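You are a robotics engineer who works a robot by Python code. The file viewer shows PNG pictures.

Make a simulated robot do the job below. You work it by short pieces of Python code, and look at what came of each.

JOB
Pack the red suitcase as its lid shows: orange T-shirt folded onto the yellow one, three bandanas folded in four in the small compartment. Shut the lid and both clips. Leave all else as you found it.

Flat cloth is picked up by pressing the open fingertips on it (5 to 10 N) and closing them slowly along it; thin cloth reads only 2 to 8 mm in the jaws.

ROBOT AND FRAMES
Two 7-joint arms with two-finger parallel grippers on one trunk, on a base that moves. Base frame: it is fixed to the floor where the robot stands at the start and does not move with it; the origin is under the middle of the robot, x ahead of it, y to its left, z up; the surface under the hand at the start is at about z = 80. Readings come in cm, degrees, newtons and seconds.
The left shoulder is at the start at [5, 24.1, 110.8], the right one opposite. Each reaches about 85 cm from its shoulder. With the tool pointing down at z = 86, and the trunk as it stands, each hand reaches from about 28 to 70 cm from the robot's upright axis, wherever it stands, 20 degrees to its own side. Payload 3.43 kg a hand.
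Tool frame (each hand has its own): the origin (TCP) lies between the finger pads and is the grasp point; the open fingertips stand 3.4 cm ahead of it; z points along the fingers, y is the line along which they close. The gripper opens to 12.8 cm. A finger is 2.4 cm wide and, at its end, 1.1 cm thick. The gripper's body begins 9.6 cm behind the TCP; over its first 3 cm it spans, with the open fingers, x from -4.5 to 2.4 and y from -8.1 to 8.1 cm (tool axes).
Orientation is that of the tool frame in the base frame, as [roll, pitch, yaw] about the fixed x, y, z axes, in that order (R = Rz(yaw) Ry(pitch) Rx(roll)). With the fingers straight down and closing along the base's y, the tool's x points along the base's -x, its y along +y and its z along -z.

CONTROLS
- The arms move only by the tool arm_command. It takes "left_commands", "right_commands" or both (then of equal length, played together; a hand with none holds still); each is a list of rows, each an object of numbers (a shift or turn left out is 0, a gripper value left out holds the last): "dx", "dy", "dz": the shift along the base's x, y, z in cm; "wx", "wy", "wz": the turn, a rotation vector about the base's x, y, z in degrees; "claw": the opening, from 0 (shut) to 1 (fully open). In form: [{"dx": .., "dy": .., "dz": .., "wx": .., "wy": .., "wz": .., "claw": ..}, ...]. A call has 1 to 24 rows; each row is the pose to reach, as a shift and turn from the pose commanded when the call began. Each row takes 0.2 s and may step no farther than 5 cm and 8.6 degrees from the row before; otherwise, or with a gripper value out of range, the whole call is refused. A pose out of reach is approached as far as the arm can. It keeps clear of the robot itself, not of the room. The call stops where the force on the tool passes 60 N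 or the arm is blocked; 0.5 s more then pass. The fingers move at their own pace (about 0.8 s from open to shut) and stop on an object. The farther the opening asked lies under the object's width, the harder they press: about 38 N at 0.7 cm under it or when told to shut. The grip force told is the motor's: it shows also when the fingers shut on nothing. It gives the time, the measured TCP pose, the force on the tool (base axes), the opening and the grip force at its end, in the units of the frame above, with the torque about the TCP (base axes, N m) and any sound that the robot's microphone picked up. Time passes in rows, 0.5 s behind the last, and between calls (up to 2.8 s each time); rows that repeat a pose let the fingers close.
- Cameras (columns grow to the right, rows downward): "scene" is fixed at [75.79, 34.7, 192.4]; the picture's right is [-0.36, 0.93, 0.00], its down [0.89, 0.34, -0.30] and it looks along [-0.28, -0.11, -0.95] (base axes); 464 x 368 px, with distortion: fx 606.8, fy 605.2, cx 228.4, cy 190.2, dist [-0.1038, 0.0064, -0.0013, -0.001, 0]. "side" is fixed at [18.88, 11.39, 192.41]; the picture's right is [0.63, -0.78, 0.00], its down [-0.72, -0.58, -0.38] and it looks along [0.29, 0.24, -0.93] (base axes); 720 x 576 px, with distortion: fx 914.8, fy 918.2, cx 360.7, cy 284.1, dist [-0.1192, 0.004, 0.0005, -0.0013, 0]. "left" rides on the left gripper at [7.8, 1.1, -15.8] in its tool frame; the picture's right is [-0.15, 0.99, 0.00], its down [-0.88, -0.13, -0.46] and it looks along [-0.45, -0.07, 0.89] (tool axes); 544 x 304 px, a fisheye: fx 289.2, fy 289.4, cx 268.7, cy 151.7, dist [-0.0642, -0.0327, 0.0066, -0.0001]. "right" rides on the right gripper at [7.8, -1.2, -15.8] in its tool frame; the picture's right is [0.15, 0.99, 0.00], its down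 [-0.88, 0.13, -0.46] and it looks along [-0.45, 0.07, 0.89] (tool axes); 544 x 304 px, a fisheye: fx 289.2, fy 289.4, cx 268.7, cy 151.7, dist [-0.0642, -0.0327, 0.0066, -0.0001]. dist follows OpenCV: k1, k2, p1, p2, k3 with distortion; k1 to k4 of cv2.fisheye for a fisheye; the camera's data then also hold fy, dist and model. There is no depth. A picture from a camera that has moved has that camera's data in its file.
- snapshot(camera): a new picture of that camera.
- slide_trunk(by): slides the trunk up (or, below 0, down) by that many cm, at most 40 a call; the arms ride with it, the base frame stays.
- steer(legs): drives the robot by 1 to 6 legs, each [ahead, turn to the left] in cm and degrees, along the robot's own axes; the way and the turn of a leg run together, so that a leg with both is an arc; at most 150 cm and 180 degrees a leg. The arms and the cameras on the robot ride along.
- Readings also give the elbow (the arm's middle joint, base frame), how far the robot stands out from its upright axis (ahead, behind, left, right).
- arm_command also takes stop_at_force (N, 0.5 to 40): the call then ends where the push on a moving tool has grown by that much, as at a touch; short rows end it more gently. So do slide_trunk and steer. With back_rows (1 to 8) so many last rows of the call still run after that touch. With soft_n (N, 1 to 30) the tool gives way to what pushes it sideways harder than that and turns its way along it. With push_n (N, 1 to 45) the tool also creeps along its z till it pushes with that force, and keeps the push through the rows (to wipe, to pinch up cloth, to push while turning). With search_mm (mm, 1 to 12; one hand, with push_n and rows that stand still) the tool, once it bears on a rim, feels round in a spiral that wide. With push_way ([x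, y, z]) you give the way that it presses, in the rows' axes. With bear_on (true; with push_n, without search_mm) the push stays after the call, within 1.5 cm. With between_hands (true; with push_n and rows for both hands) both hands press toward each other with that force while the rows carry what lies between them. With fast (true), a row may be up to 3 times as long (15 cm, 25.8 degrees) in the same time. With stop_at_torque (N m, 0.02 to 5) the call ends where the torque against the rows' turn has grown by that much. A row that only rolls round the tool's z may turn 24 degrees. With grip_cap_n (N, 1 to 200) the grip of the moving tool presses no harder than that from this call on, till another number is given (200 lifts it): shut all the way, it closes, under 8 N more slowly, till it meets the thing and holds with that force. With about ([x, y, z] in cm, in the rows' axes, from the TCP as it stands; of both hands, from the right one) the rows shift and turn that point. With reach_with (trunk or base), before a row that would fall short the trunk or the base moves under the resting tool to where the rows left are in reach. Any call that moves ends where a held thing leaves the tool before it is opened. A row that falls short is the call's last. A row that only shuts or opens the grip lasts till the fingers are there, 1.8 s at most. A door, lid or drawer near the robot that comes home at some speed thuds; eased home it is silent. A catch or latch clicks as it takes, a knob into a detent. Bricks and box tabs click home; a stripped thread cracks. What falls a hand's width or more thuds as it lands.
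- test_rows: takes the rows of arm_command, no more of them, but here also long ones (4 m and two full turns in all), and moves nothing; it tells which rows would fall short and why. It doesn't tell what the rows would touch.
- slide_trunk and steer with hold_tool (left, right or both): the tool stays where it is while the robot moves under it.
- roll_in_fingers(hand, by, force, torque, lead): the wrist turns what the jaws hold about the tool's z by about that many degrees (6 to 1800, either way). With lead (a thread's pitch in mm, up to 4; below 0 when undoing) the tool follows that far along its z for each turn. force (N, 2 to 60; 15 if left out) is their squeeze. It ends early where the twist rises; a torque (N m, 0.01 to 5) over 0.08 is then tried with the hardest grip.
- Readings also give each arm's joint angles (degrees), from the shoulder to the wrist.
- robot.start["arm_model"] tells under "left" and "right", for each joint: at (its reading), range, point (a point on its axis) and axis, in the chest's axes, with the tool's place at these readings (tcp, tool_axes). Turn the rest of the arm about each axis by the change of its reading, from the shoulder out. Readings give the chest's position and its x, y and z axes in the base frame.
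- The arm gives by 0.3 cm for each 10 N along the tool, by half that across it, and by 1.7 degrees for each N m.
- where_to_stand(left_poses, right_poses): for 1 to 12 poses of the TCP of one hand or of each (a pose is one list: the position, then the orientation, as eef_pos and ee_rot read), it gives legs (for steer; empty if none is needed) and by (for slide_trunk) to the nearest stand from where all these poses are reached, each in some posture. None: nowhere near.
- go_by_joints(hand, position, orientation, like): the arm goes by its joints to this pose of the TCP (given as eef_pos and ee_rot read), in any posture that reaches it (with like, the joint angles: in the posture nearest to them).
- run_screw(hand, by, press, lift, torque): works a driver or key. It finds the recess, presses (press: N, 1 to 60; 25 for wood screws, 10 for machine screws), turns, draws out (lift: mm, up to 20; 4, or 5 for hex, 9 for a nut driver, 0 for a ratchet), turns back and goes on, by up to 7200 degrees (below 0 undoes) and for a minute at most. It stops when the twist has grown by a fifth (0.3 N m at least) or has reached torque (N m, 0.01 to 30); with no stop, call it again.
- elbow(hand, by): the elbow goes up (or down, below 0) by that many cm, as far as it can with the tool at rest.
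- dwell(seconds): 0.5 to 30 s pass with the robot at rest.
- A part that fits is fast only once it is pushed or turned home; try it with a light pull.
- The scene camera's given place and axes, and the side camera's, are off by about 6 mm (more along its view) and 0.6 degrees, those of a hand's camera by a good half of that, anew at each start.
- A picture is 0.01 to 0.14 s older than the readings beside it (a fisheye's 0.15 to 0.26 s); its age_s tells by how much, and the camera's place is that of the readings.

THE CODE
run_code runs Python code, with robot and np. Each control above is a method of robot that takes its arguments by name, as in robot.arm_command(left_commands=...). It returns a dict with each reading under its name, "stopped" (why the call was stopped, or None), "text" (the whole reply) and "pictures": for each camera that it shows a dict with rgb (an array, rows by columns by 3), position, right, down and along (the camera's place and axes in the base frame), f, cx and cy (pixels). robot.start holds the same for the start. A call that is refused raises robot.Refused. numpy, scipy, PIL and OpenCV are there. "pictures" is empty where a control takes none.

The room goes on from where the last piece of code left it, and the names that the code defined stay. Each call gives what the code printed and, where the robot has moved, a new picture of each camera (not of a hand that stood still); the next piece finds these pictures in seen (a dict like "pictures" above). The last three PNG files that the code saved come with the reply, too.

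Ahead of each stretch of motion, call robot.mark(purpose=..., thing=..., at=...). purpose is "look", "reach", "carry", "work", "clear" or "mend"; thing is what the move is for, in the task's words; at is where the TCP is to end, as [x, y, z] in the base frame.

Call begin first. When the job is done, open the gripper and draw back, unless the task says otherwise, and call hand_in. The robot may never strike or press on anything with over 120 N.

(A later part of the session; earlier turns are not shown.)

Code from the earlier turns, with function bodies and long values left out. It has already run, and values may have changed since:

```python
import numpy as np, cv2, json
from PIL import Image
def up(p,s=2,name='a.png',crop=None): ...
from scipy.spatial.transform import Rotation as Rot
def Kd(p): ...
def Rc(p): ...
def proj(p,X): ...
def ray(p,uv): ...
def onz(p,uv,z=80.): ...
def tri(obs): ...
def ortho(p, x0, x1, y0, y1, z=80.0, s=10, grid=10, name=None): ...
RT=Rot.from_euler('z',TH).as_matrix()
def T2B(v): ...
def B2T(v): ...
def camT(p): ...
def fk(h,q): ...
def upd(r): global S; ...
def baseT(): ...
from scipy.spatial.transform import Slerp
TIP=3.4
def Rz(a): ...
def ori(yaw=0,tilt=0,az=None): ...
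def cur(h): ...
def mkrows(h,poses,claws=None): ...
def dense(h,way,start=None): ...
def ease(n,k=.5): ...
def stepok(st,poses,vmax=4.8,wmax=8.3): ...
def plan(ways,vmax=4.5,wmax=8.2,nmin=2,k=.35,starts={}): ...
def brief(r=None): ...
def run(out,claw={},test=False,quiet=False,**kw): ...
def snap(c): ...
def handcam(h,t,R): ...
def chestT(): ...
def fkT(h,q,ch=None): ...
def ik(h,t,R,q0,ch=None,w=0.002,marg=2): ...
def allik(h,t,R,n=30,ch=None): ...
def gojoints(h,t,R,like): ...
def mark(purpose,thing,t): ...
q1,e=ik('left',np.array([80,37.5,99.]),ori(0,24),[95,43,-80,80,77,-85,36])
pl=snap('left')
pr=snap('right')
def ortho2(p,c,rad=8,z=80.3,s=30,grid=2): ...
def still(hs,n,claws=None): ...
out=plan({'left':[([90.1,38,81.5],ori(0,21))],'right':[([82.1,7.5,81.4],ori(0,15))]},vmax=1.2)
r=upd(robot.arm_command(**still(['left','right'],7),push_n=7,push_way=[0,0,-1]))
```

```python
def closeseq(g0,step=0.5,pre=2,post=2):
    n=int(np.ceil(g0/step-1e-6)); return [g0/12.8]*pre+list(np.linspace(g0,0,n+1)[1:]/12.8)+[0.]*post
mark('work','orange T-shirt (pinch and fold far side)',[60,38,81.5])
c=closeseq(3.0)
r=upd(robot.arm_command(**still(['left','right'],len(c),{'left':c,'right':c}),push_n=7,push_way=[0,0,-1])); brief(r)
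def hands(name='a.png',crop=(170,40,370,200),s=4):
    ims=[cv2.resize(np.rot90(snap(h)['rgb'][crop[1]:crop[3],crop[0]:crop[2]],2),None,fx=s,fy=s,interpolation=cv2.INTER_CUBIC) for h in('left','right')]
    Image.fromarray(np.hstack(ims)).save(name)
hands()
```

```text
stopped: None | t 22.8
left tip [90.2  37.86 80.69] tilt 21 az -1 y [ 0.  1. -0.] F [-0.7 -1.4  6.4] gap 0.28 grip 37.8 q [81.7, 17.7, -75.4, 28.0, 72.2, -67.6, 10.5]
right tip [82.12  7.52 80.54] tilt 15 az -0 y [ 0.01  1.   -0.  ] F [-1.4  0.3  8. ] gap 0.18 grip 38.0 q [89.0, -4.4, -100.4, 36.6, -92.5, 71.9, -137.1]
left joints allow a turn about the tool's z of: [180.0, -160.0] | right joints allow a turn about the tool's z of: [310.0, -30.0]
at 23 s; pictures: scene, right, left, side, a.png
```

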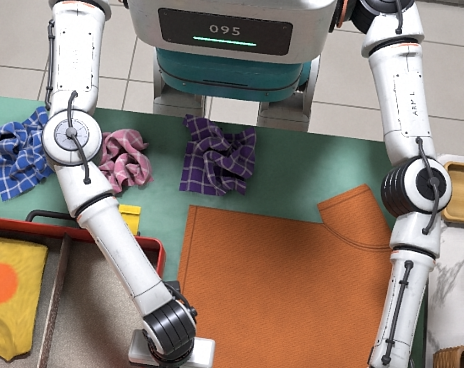

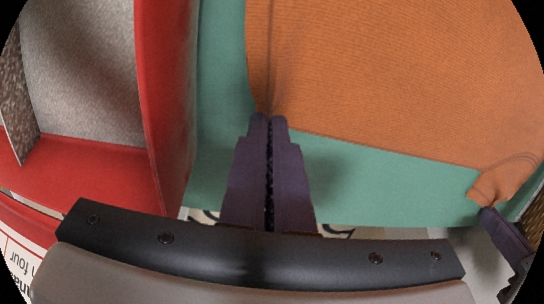

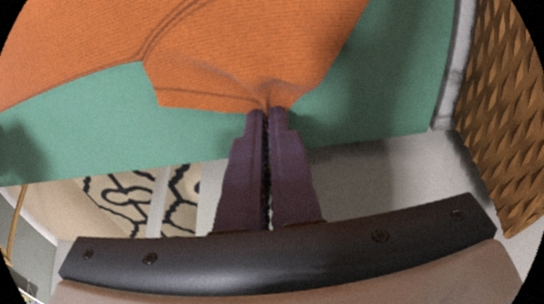

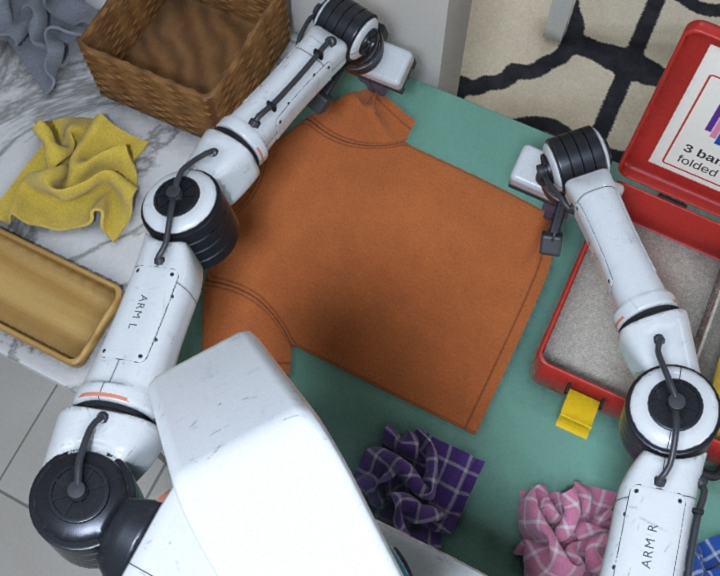

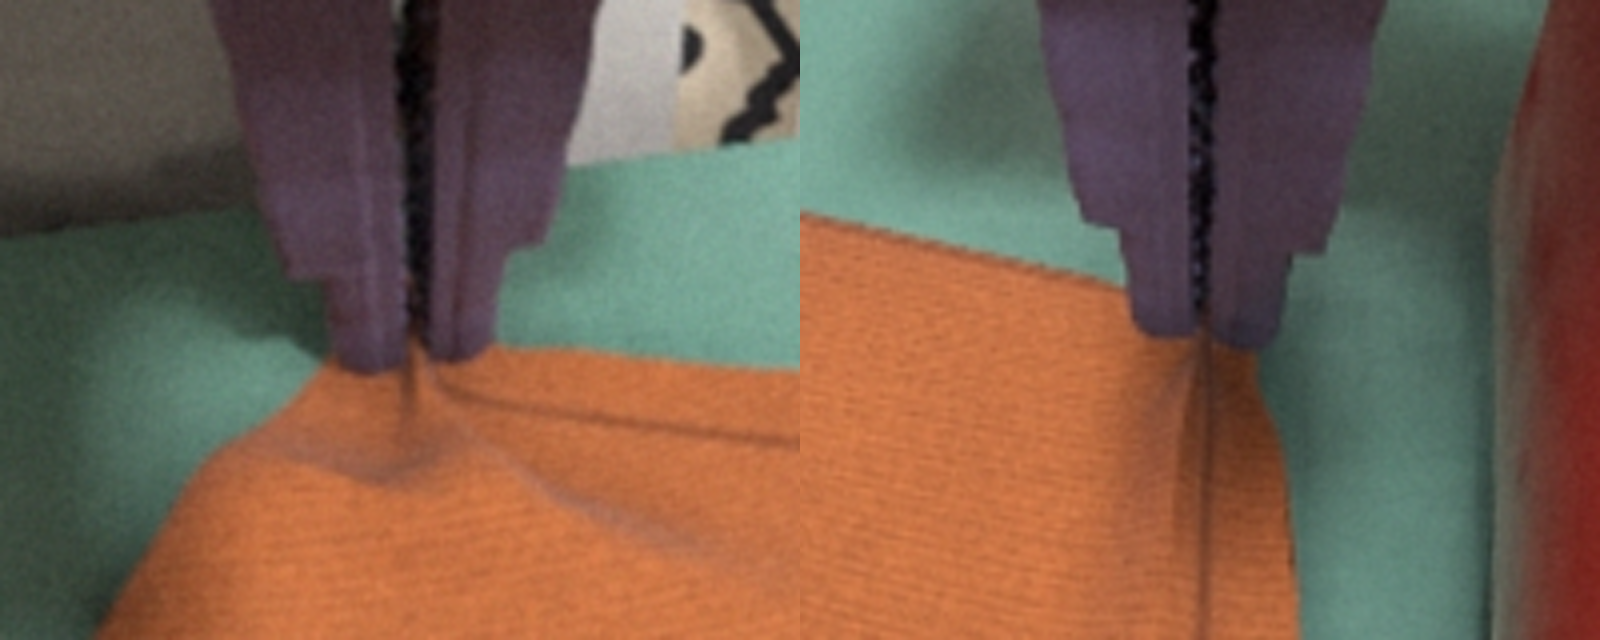

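```python
ZT=80.2
def both(x0=30,x1=100,y0=-5,y1=58,s=12,z=80.7,grid=5,name='a.png'):
    a=snap('side'); b=snap('scene')
    Image.fromarray(np.hstack([ortho(a,x0,x1,y0,y1,z=z,s=s,grid=grid),ortho(b,x0,x1,y0,y1,z=z,s=s,grid=grid)])).save(name); return a,b
a,b=both()
```

```text
at 23 s; pictures: a.png
```

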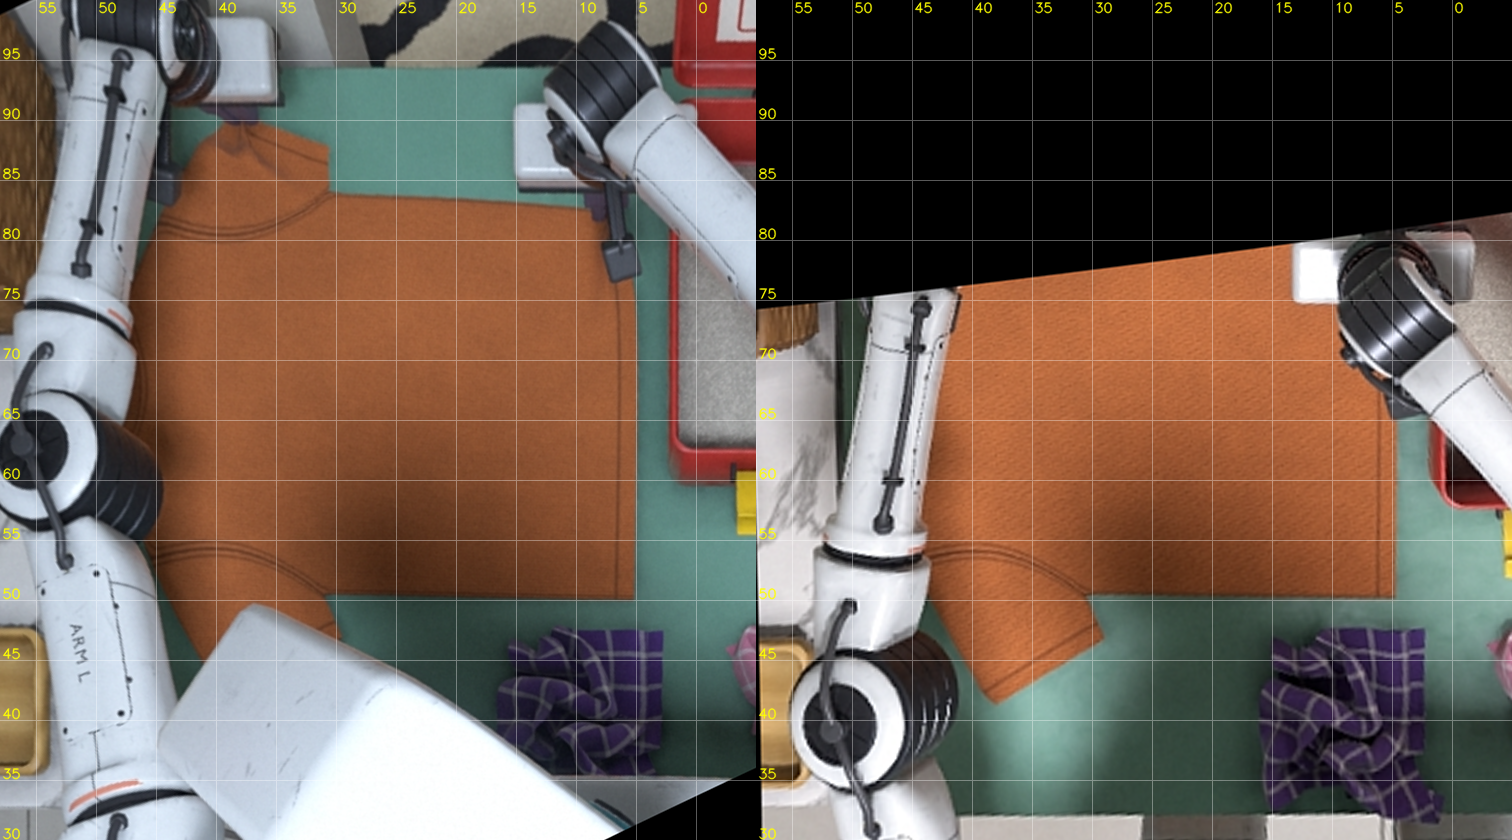

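```python
def cpt(h):
    t,R=cur(h); return t+1.2*R[:,0]
def fromc(c,R): return (np.array(c,float)-1.2*R[:,0],R)
def foldpath(c0,c1,apex,o0,o1,n,skew=0.):
    # contact point from c0 to c1 over a rounded peak
    c0=np.array(c0,float); c1=np.array(c1,float); sl=Slerp([0,1],Rot.from_matrix([o0,o1])); P_=[]
    for u in ease(n,.5):
        hgt=0.6*np.sin(np.pi*u)+0.4*(1-abs(2*u-1))
        c=c0+(c1-c0)*u+[0,0,apex*hgt]
        P_.append(fromc(c,sl(min(u,1)).as_matrix()))
    return P_
print(cpt('left'),cpt('right'))
n=20
out={'left':foldpath(cpt('left'),[64.5,38,83.0],11,cur('left')[1],ori(0,36),n),
     'right':foldpath(cpt('right'),[72.5,7.5,82.3],4.6,cur('right')[1],ori(0,46),n)}
print([stepok(cur(h),out[h]) for h in out])
t=run(out,test=True)
if 'every row' in t['text']:
    r=run(out); a,b=both(); hands('b.png',(100,0,440,220),2.5)
```

```text
[89.08458469 37.86486536 80.25660148] [80.95663619  7.52649233 80.22478764]
[True, True]
20 rows: every row is in reach
stopped: None | t 27.3
left tip [65.36 38.13 83.11] tilt 36 az 0 y [-0.  1.  0.] F [ 0.  -1.2 -1.2] gap 0.26 grip 38.2 q [67.8, 70.7, -77.7, 129.1, 47.2, -70.5, 64.4]
right tip [73.31  7.52 82.72] tilt 46 az -0 y [-0.    1.   -0.01] F [-0.7  1.1 -0.3] gap 0.19 grip 37.9 q [96.6, 13.1, -114.5, 103.1, -137.7, 72.6, -73.9]
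left joints allow a turn about the tool's z of: [240.0, -110.0] | right joints allow a turn about the tool's z of: [280.0, -120.0]
at 27 s; pictures: scene, right, left, side, a.png, b.png
```

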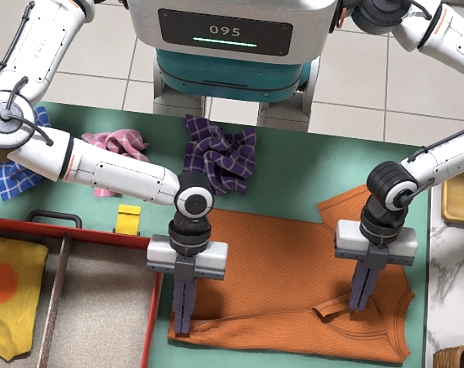

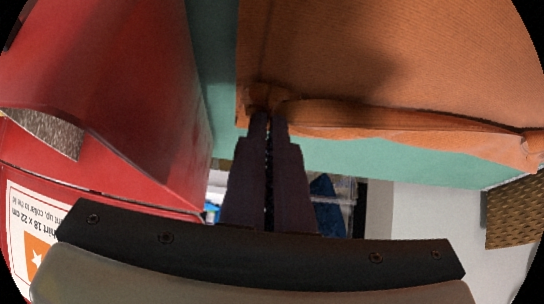

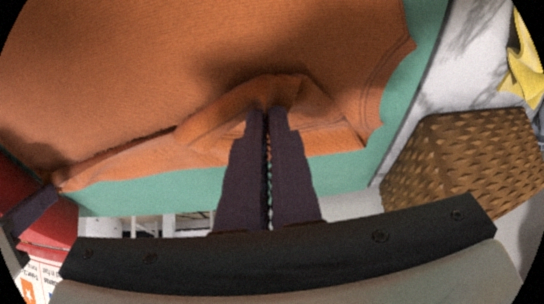

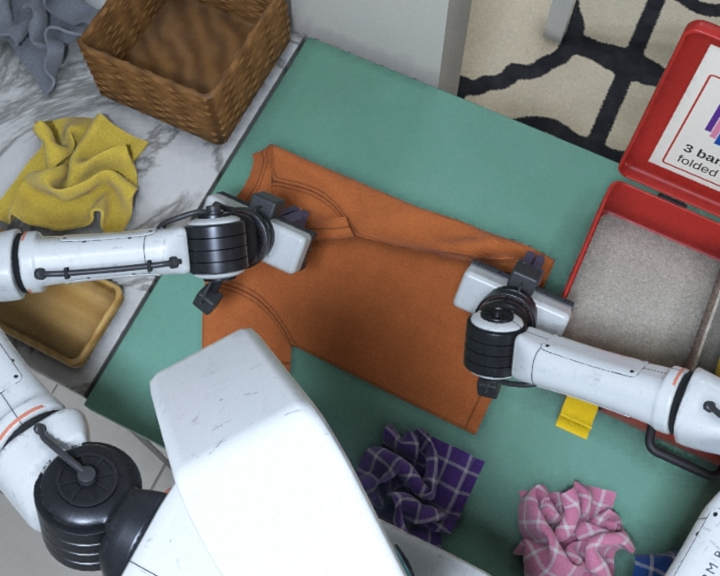

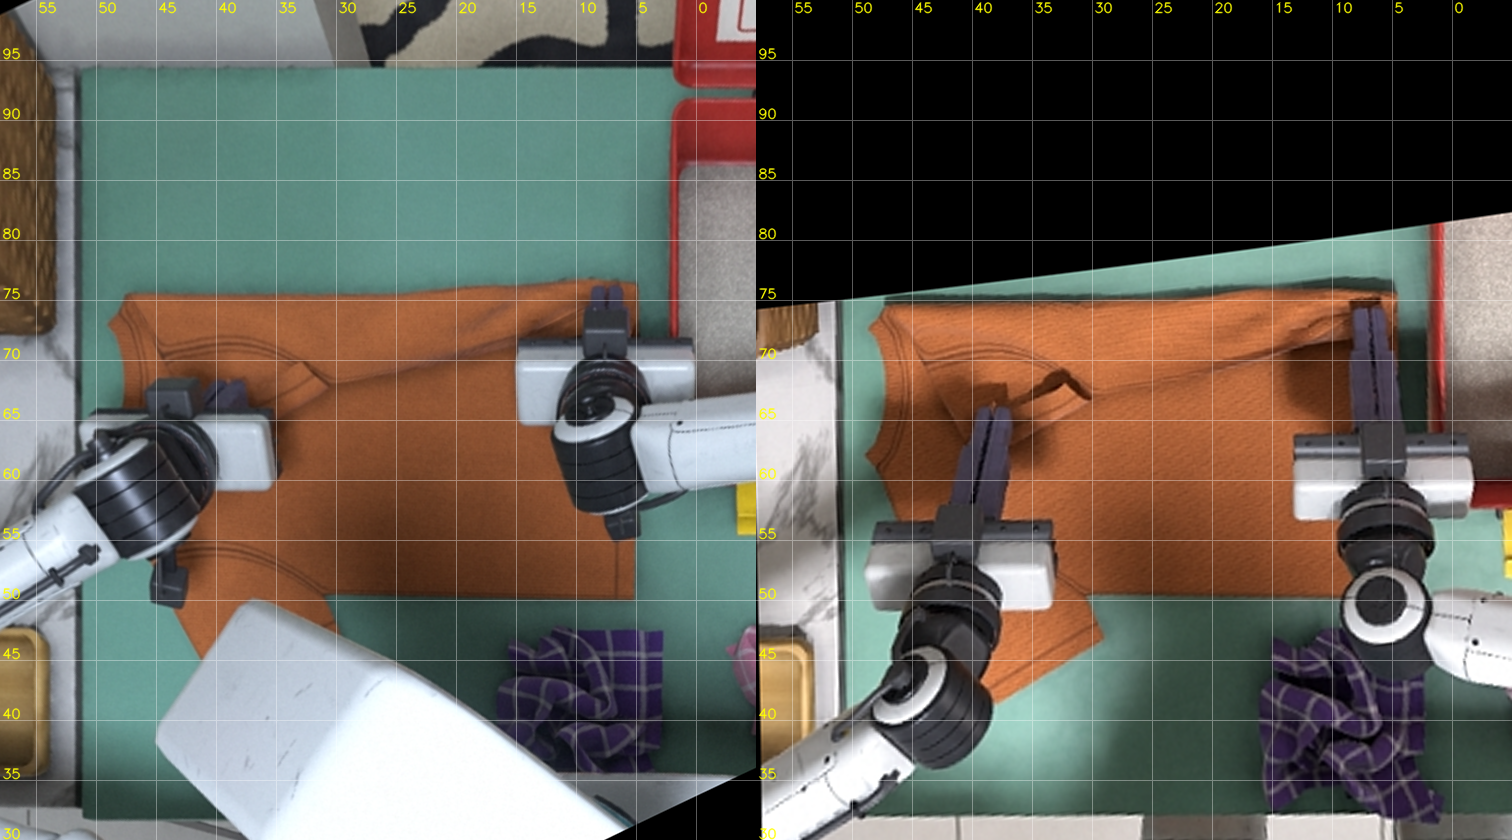

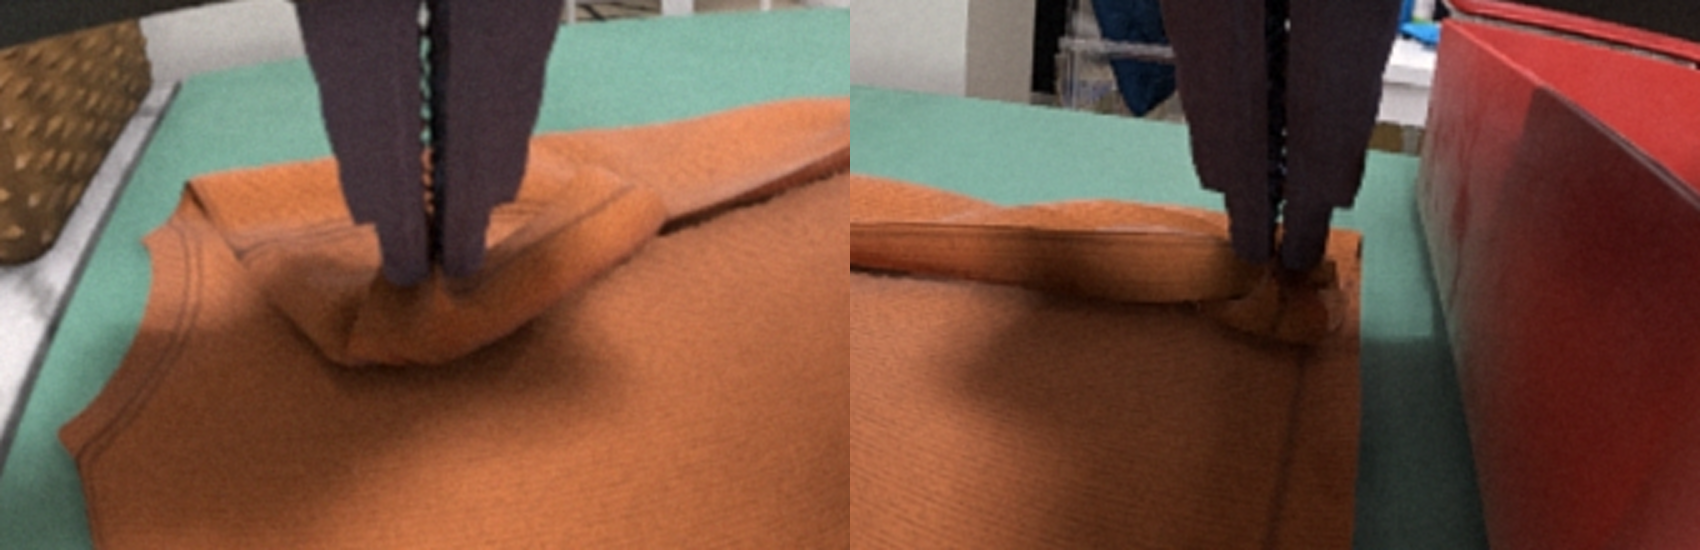

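```python
print(cpt('left'),cpt('right'))
out=plan({'left':[fromc([63.3,38,85.0],ori(0,46))],'right':[fromc([70.8,7.4,82.8],ori(0,53))]},vmax=1.0)
t=run(out,test=True)
if 'every row' in t['text']:
    r=run(out); a,b=both(); hands('b.png',(100,0,440,220),2.5)
```

```text
[64.3858536  38.13089955 82.41520163] [72.47982897  7.51676221 81.85786222]
4 rows: every row is in reach
stopped: None | t 28.6
left tip [64.16 38.03 85.89] tilt 46 az 0 y [-0.  1. -0.] F [ 0.6 -1.5 -1.9] gap 0.26 grip 38.1 q [64.2, 76.8, -77.7, 138.9, 33.0, -67.5, 73.1]
right tip [71.57  7.32 83.75] tilt 53 az 0 y [0. 1. 0.] F [ 0.7 -0.1 -0.4] gap 0.19 grip 38.4 q [96.1, 12.9, -116.9, 110.3, -147.5, 79.5, -65.1]
left joints allow a turn about the tool's z of: [250.0, -100.0] | right joints allow a turn about the tool's z of: [260.0, -140.0]
at 29 s; pictures: scene, right, left, side, a.png, b.png
```

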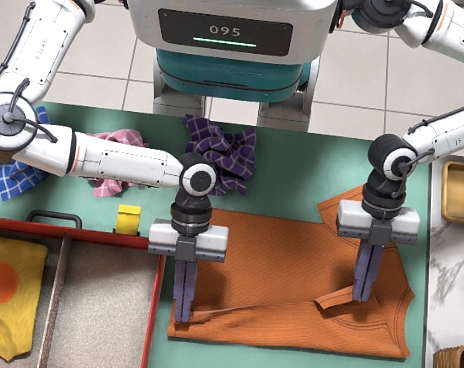

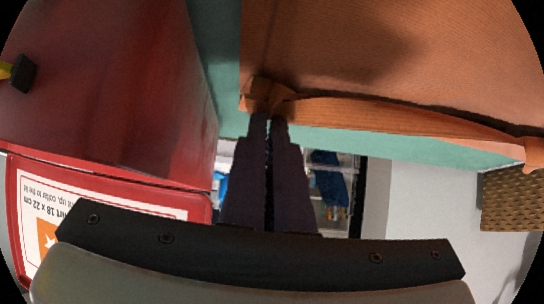

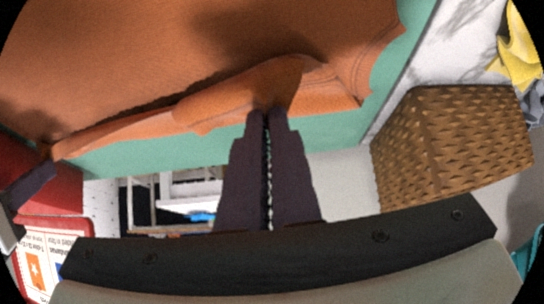

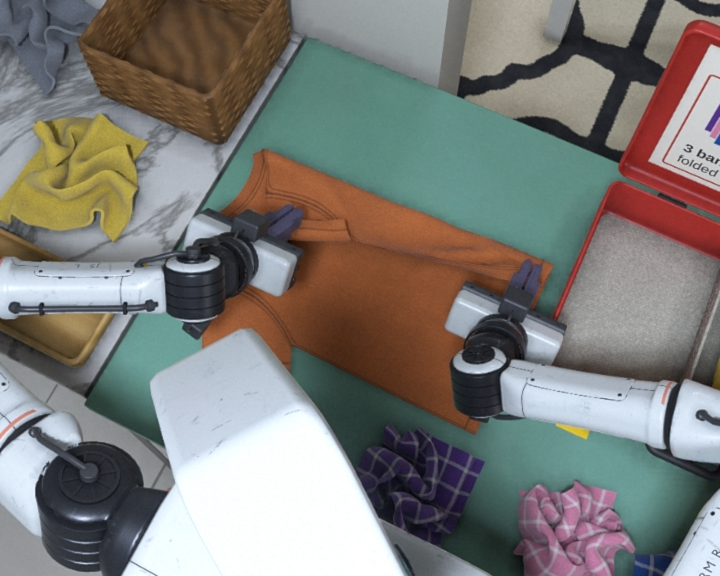

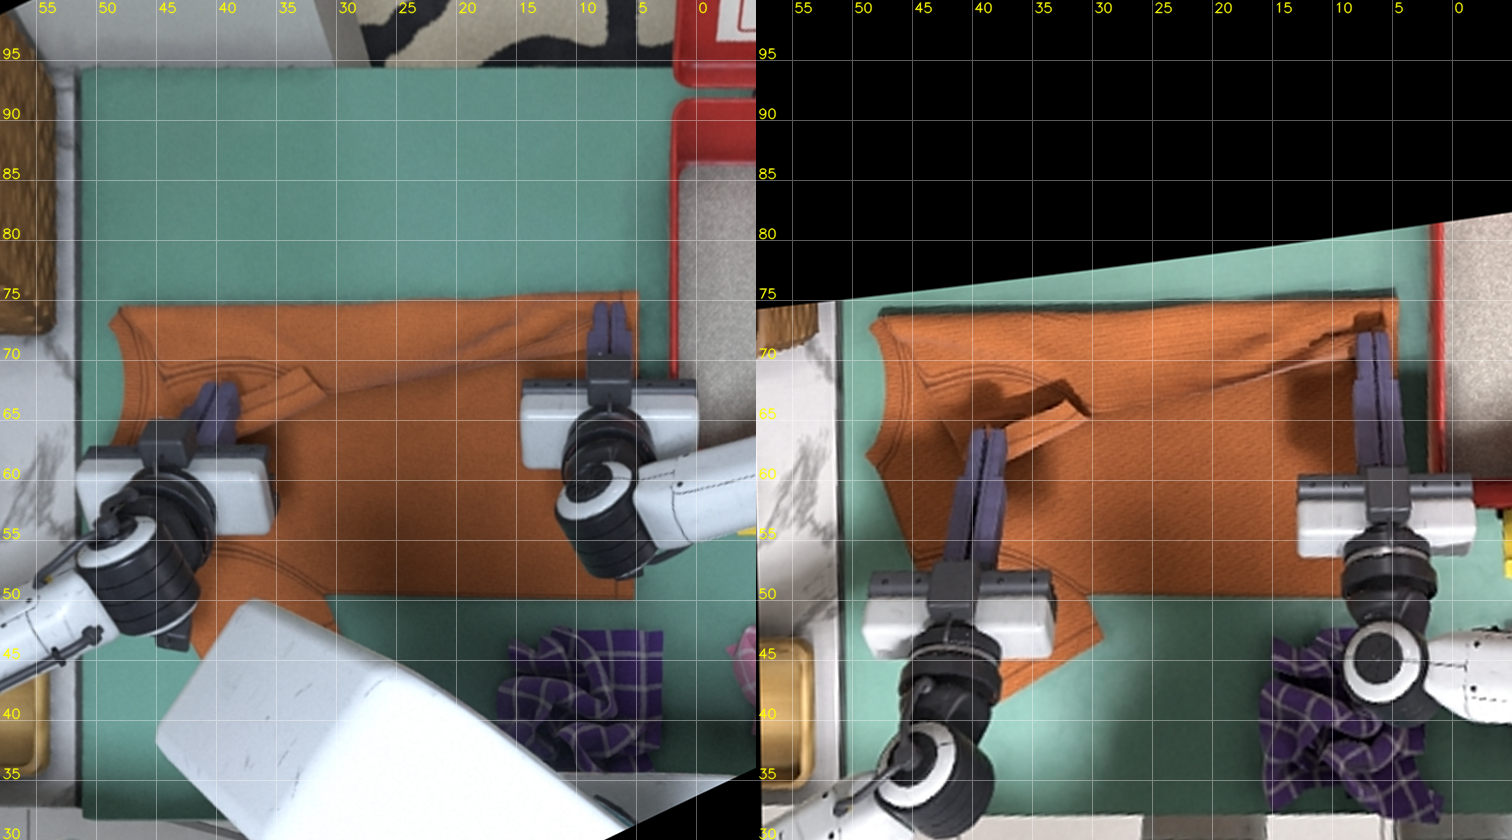

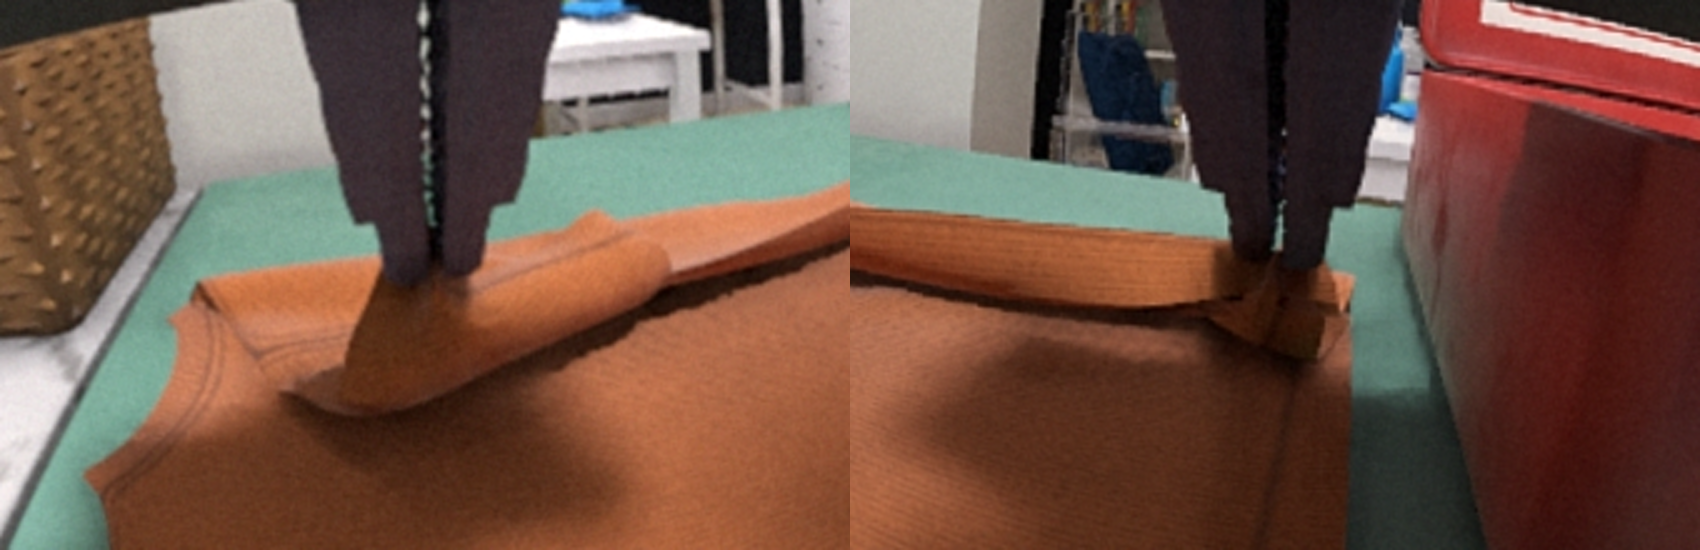

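```python
out=plan({'left':[fromc([66.4,38,84.8],ori(0,50))]},vmax=1.0)
r=run(out); a,b=both(); hands('b.png',(100,0,440,220),2.5)
```

```text
stopped: None | t 30.4
left tip [67.15 37.96 85.71] tilt 50 az -0 y [0. 1. 0.] F [-1.5 -0.6 -1.8] gap 0.26 grip 37.9 q [65.2, 74.3, -81.5, 134.8, 25.8, -63.8, 75.5]
right tip [71.58  7.35 83.74] tilt 53 az 0 y [0. 1. 0.] F [ 0.9  0.1 -0.6] gap 0.19 grip 37.8 q [96.0, 12.9, -116.9, 110.2, -147.4, 79.4, -65.1]
left joints allow a turn about the tool's z of: [270.0, -100.0]
at 30 s; pictures: scene, left, side, a.png, b.png
```

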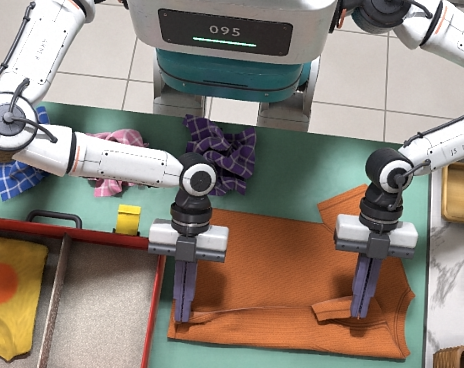

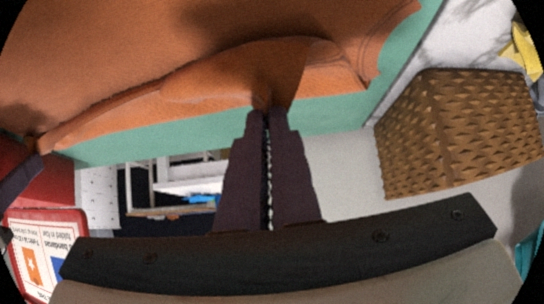

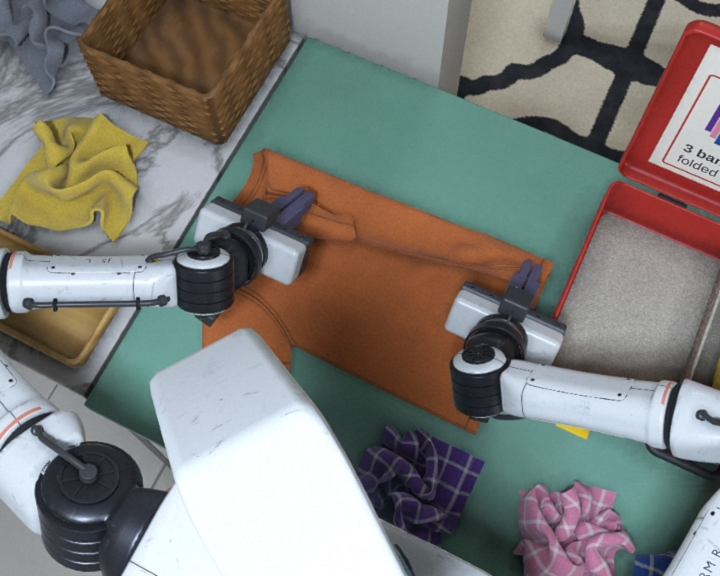

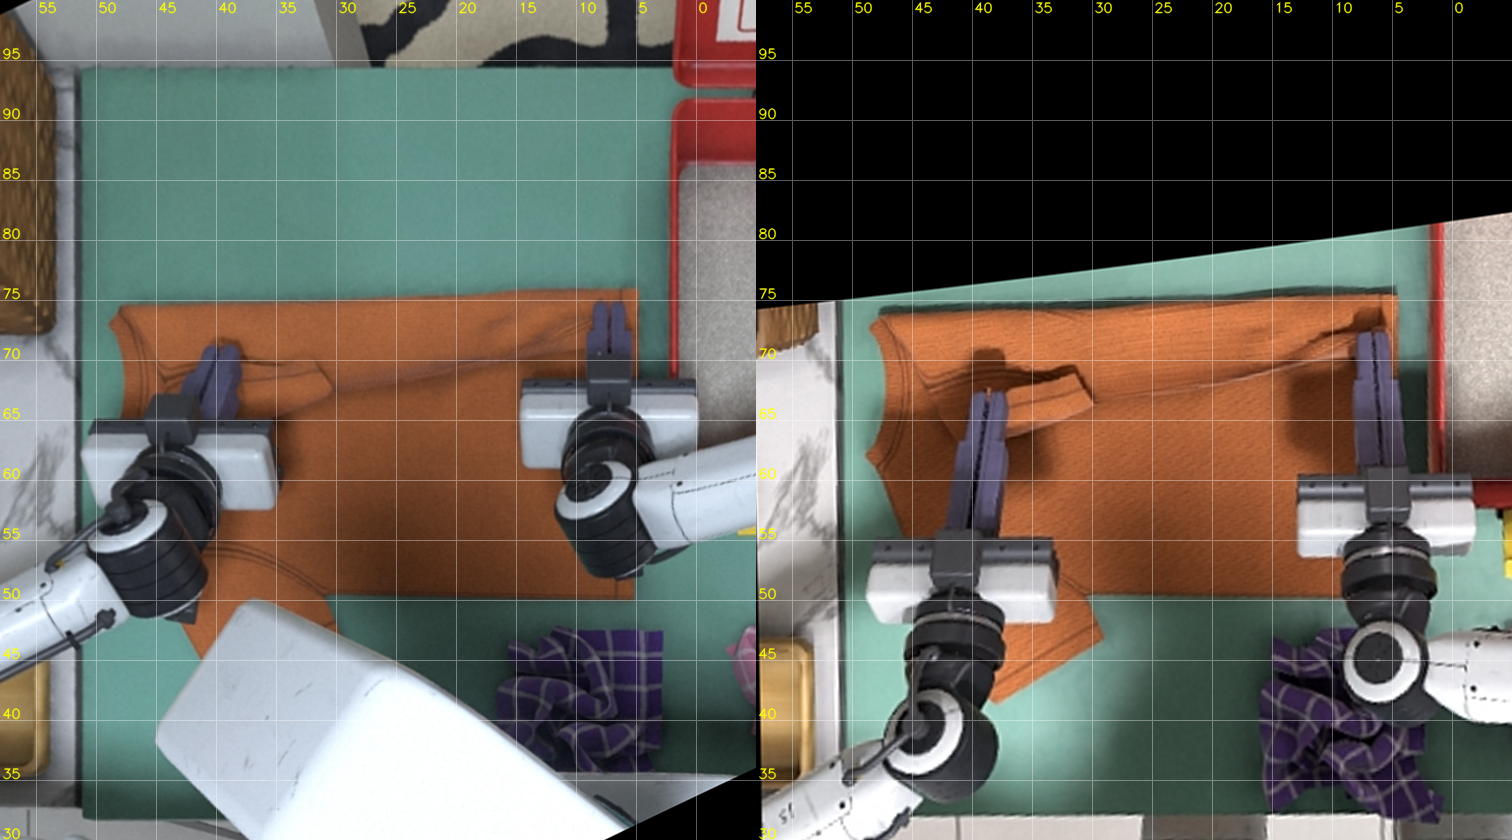

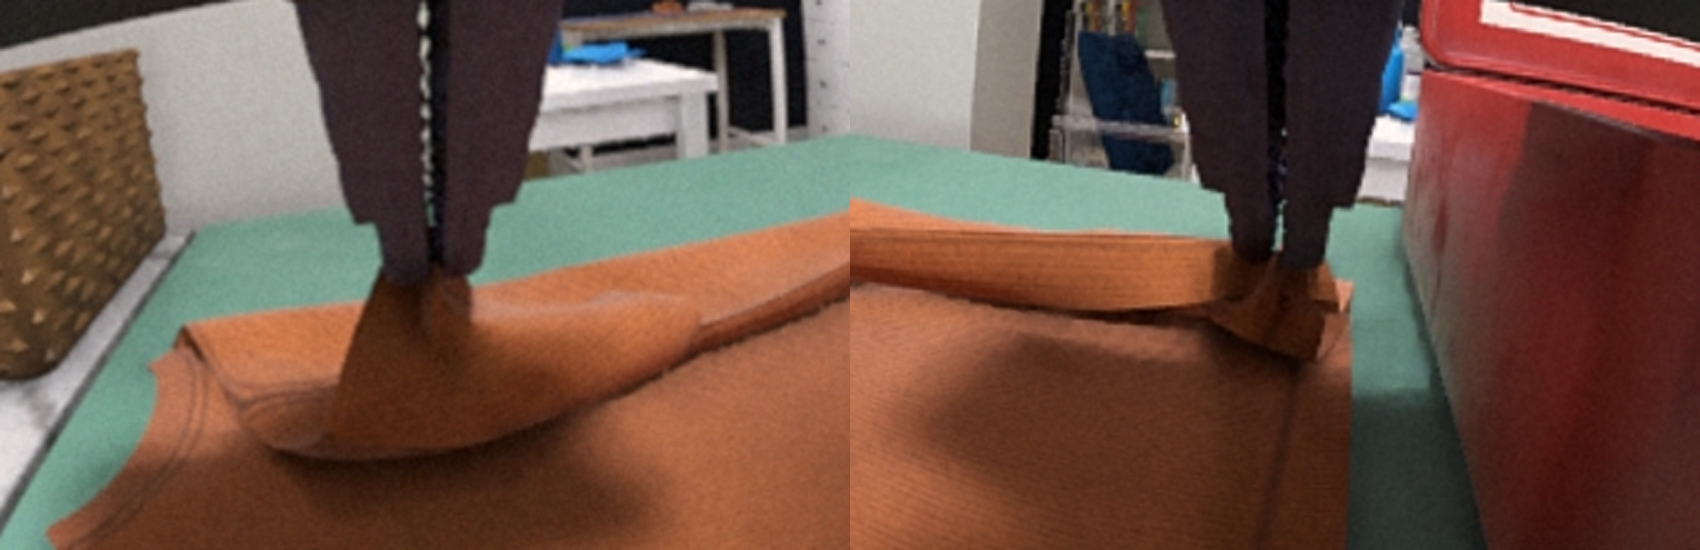

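```python
mark('mend','orange T-shirt (far fold line)',[66,38,85])
out=plan({'left':[fromc([70.5,37.8,89.5],ori(0,44)),fromc([75.3,37.6,92.6],ori(0,38)),fromc([70.5,37.8,89.0],ori(0,44)),fromc([65.9,38,84.8],ori(0,50))],
          'right':[fromc([72.8,7.4,84.3],ori(0,50)),fromc([74.8,7.4,85.2],ori(0,47)),fromc([72.8,7.4,84.2],ori(0,50)),fromc([70.9,7.4,82.8],ori(0,53))]},vmax=2.4)
t=run(out,test=True)
if 'every row' in t['text']:
    r=run(out); a,b=both(); hands('b.png',(100,0,440,220),2.5)
```

```text
16 rows: every row is in reach
stopped: None | t 34.0
left tip [66.66 38.03 85.66] tilt 50 az 0 y [-0.  1.  0.] F [ 0.8 -0.5  0.2] gap 0.26 grip 38.0 q [64.6, 74.5, -80.8, 135.5, 26.5, -65.0, 75.5]
right tip [71.65  7.41 83.76] tilt 53 az 0 y [-0.01  1.   -0.01] F [ 1.3  1.6 -1.4] gap 0.19 grip 37.9 q [97.0, 12.5, -117.4, 109.8, -146.1, 78.5, -65.6]
left joints allow a turn about the tool's z of: [270.0, -100.0] | right joints allow a turn about the tool's z of: [260.0, -140.0]
at 34 s; pictures: scene, left, side, a.png, b.png
```

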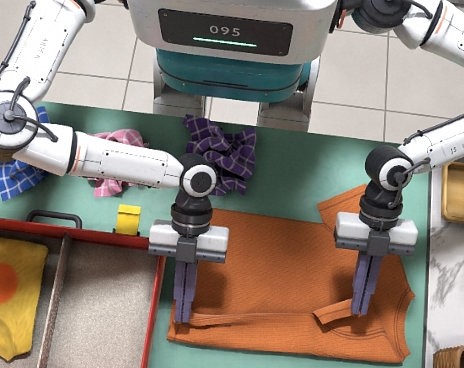

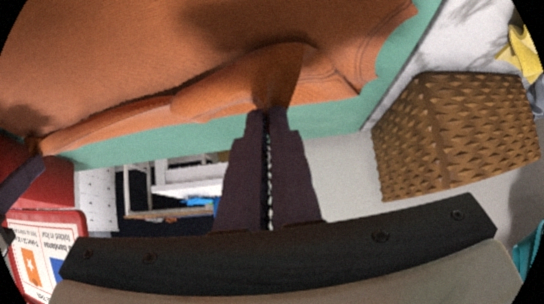

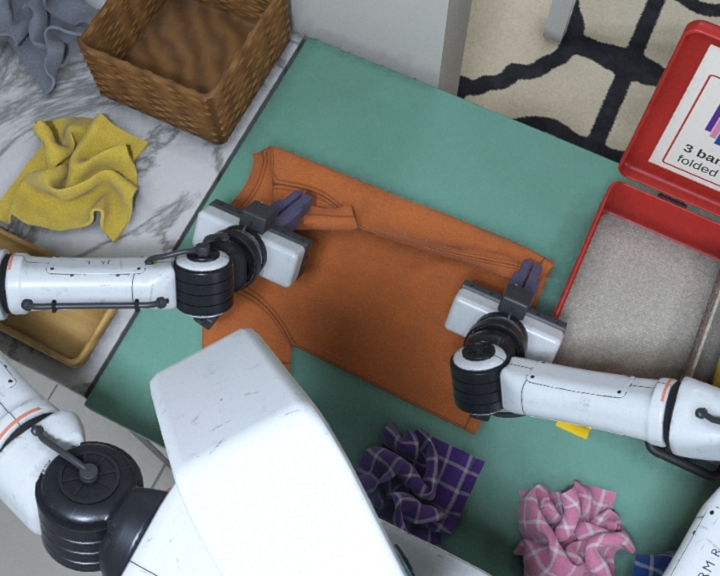

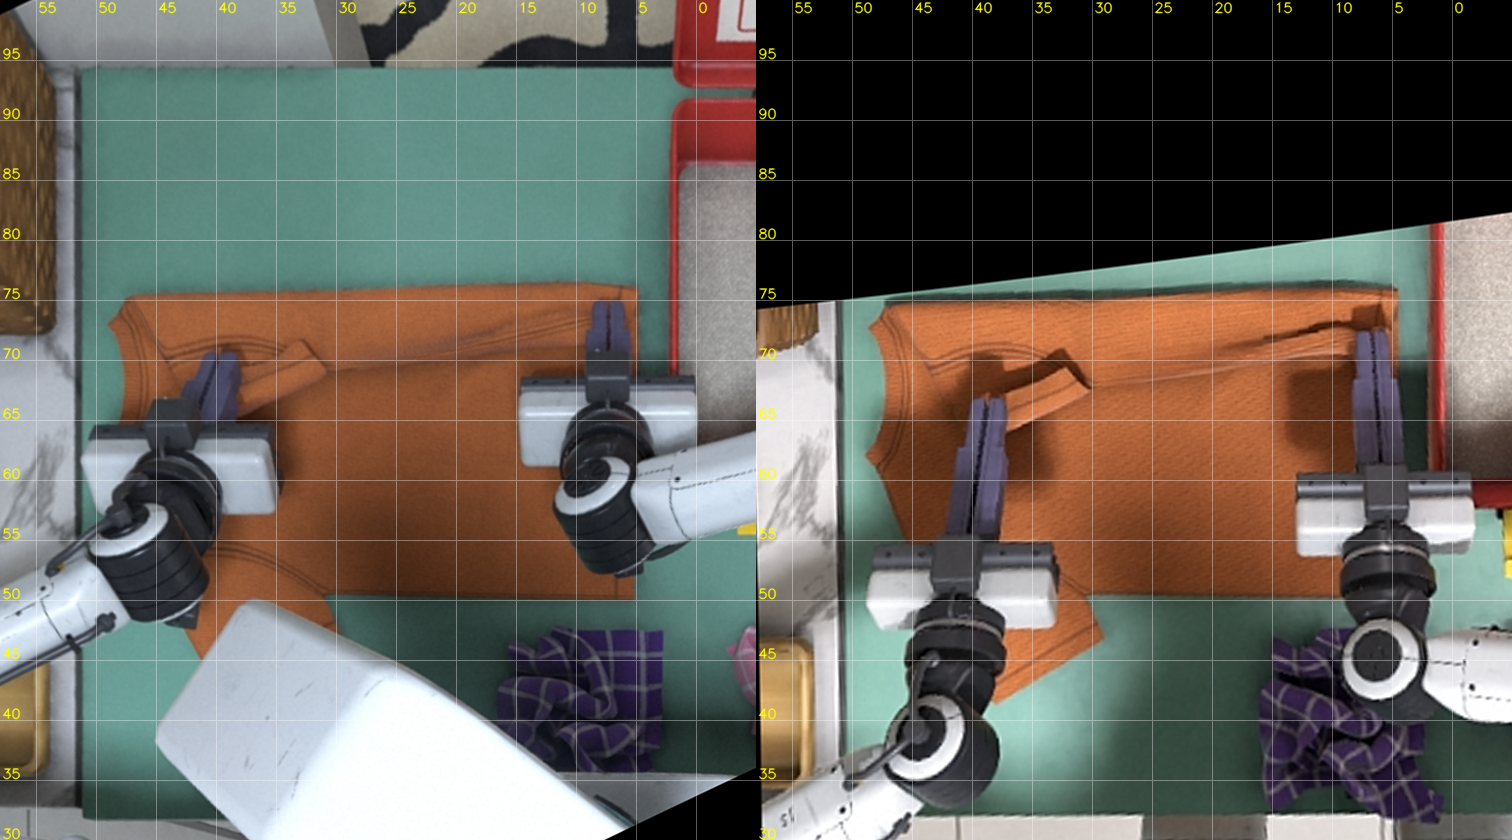

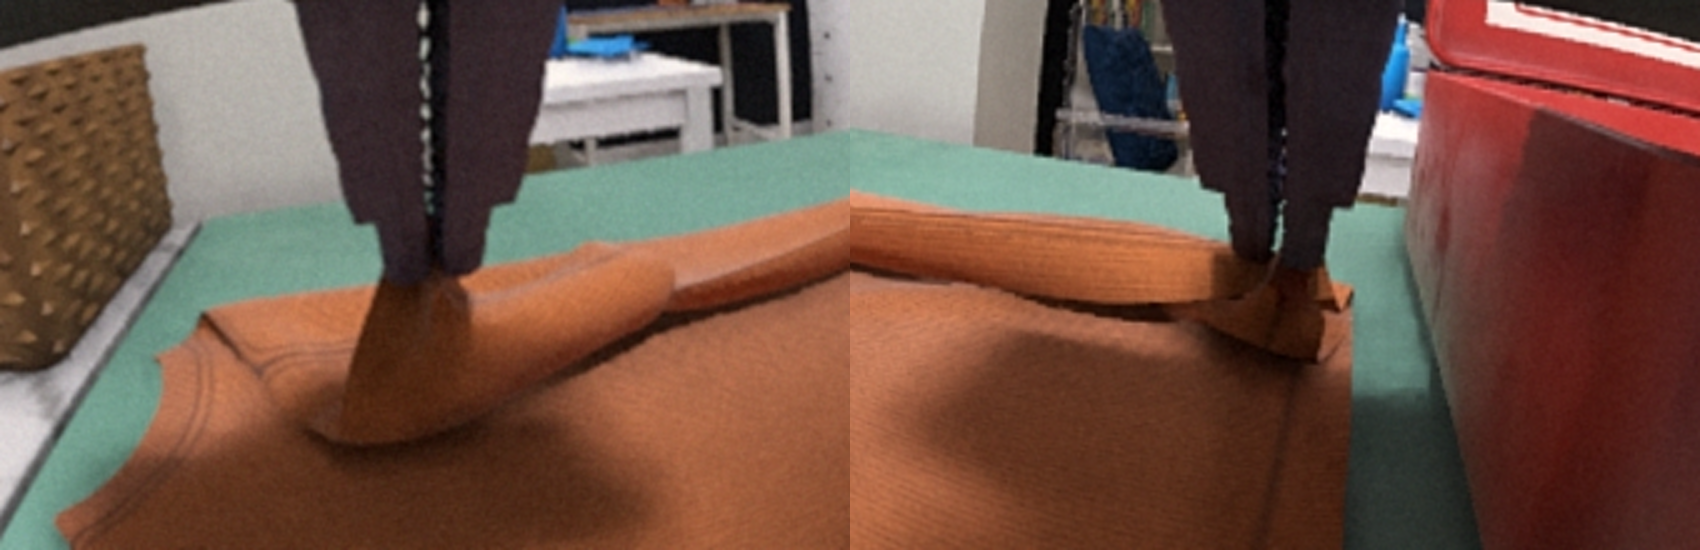

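```python
mark('clear','orange T-shirt (far fold)',[62,38,88])
out={'left':[cur('left'),fromc([65.2,38,84.8],ori(0,48)),fromc([63.8,38,85.0],ori(0,43)),fromc([62,38,85.6],ori(0,37)),fromc([60.5,38,86.5],ori(0,31))],
     'right':[cur('right'),fromc([70.2,7.5,82.8],ori(0,51)),fromc([68.8,7.6,83.0],ori(0,46)),fromc([67,7.7,83.8],ori(0,40)),fromc([65.3,7.8,85.5],ori(0,34))]}
r=run(out,claw={'left':3.0/12.8,'right':3.0/12.8}); a,b=both(); hands('b.png',(100,0,440,220),2.5)
```

```text
stopped: None | t 36.0
left tip [61.59 37.98 87.19] tilt 31 az -0 y [ 0.01  1.   -0.  ] F [ 0.7 -1.4  0.2] gap 2.96 grip 0.0 q [74.5, 73.9, -74.3, 134.6, 60.4, -78.2, 62.1]
right tip [66.23  7.87 86.13] tilt 34 az 0 y [0. 1. 0.] F [ 0.4  0.4 -0.5] gap 2.99 grip 0.1 q [102.5, 15.8, -106.7, 110.9, -118.1, 77.3, -78.7]
left joints allow a turn about the tool's z of: [240.0, -110.0] | right joints allow a turn about the tool's z of: [290.0, -100.0]
at 36 s; pictures: scene, right, left, side, a.png, b.png
```

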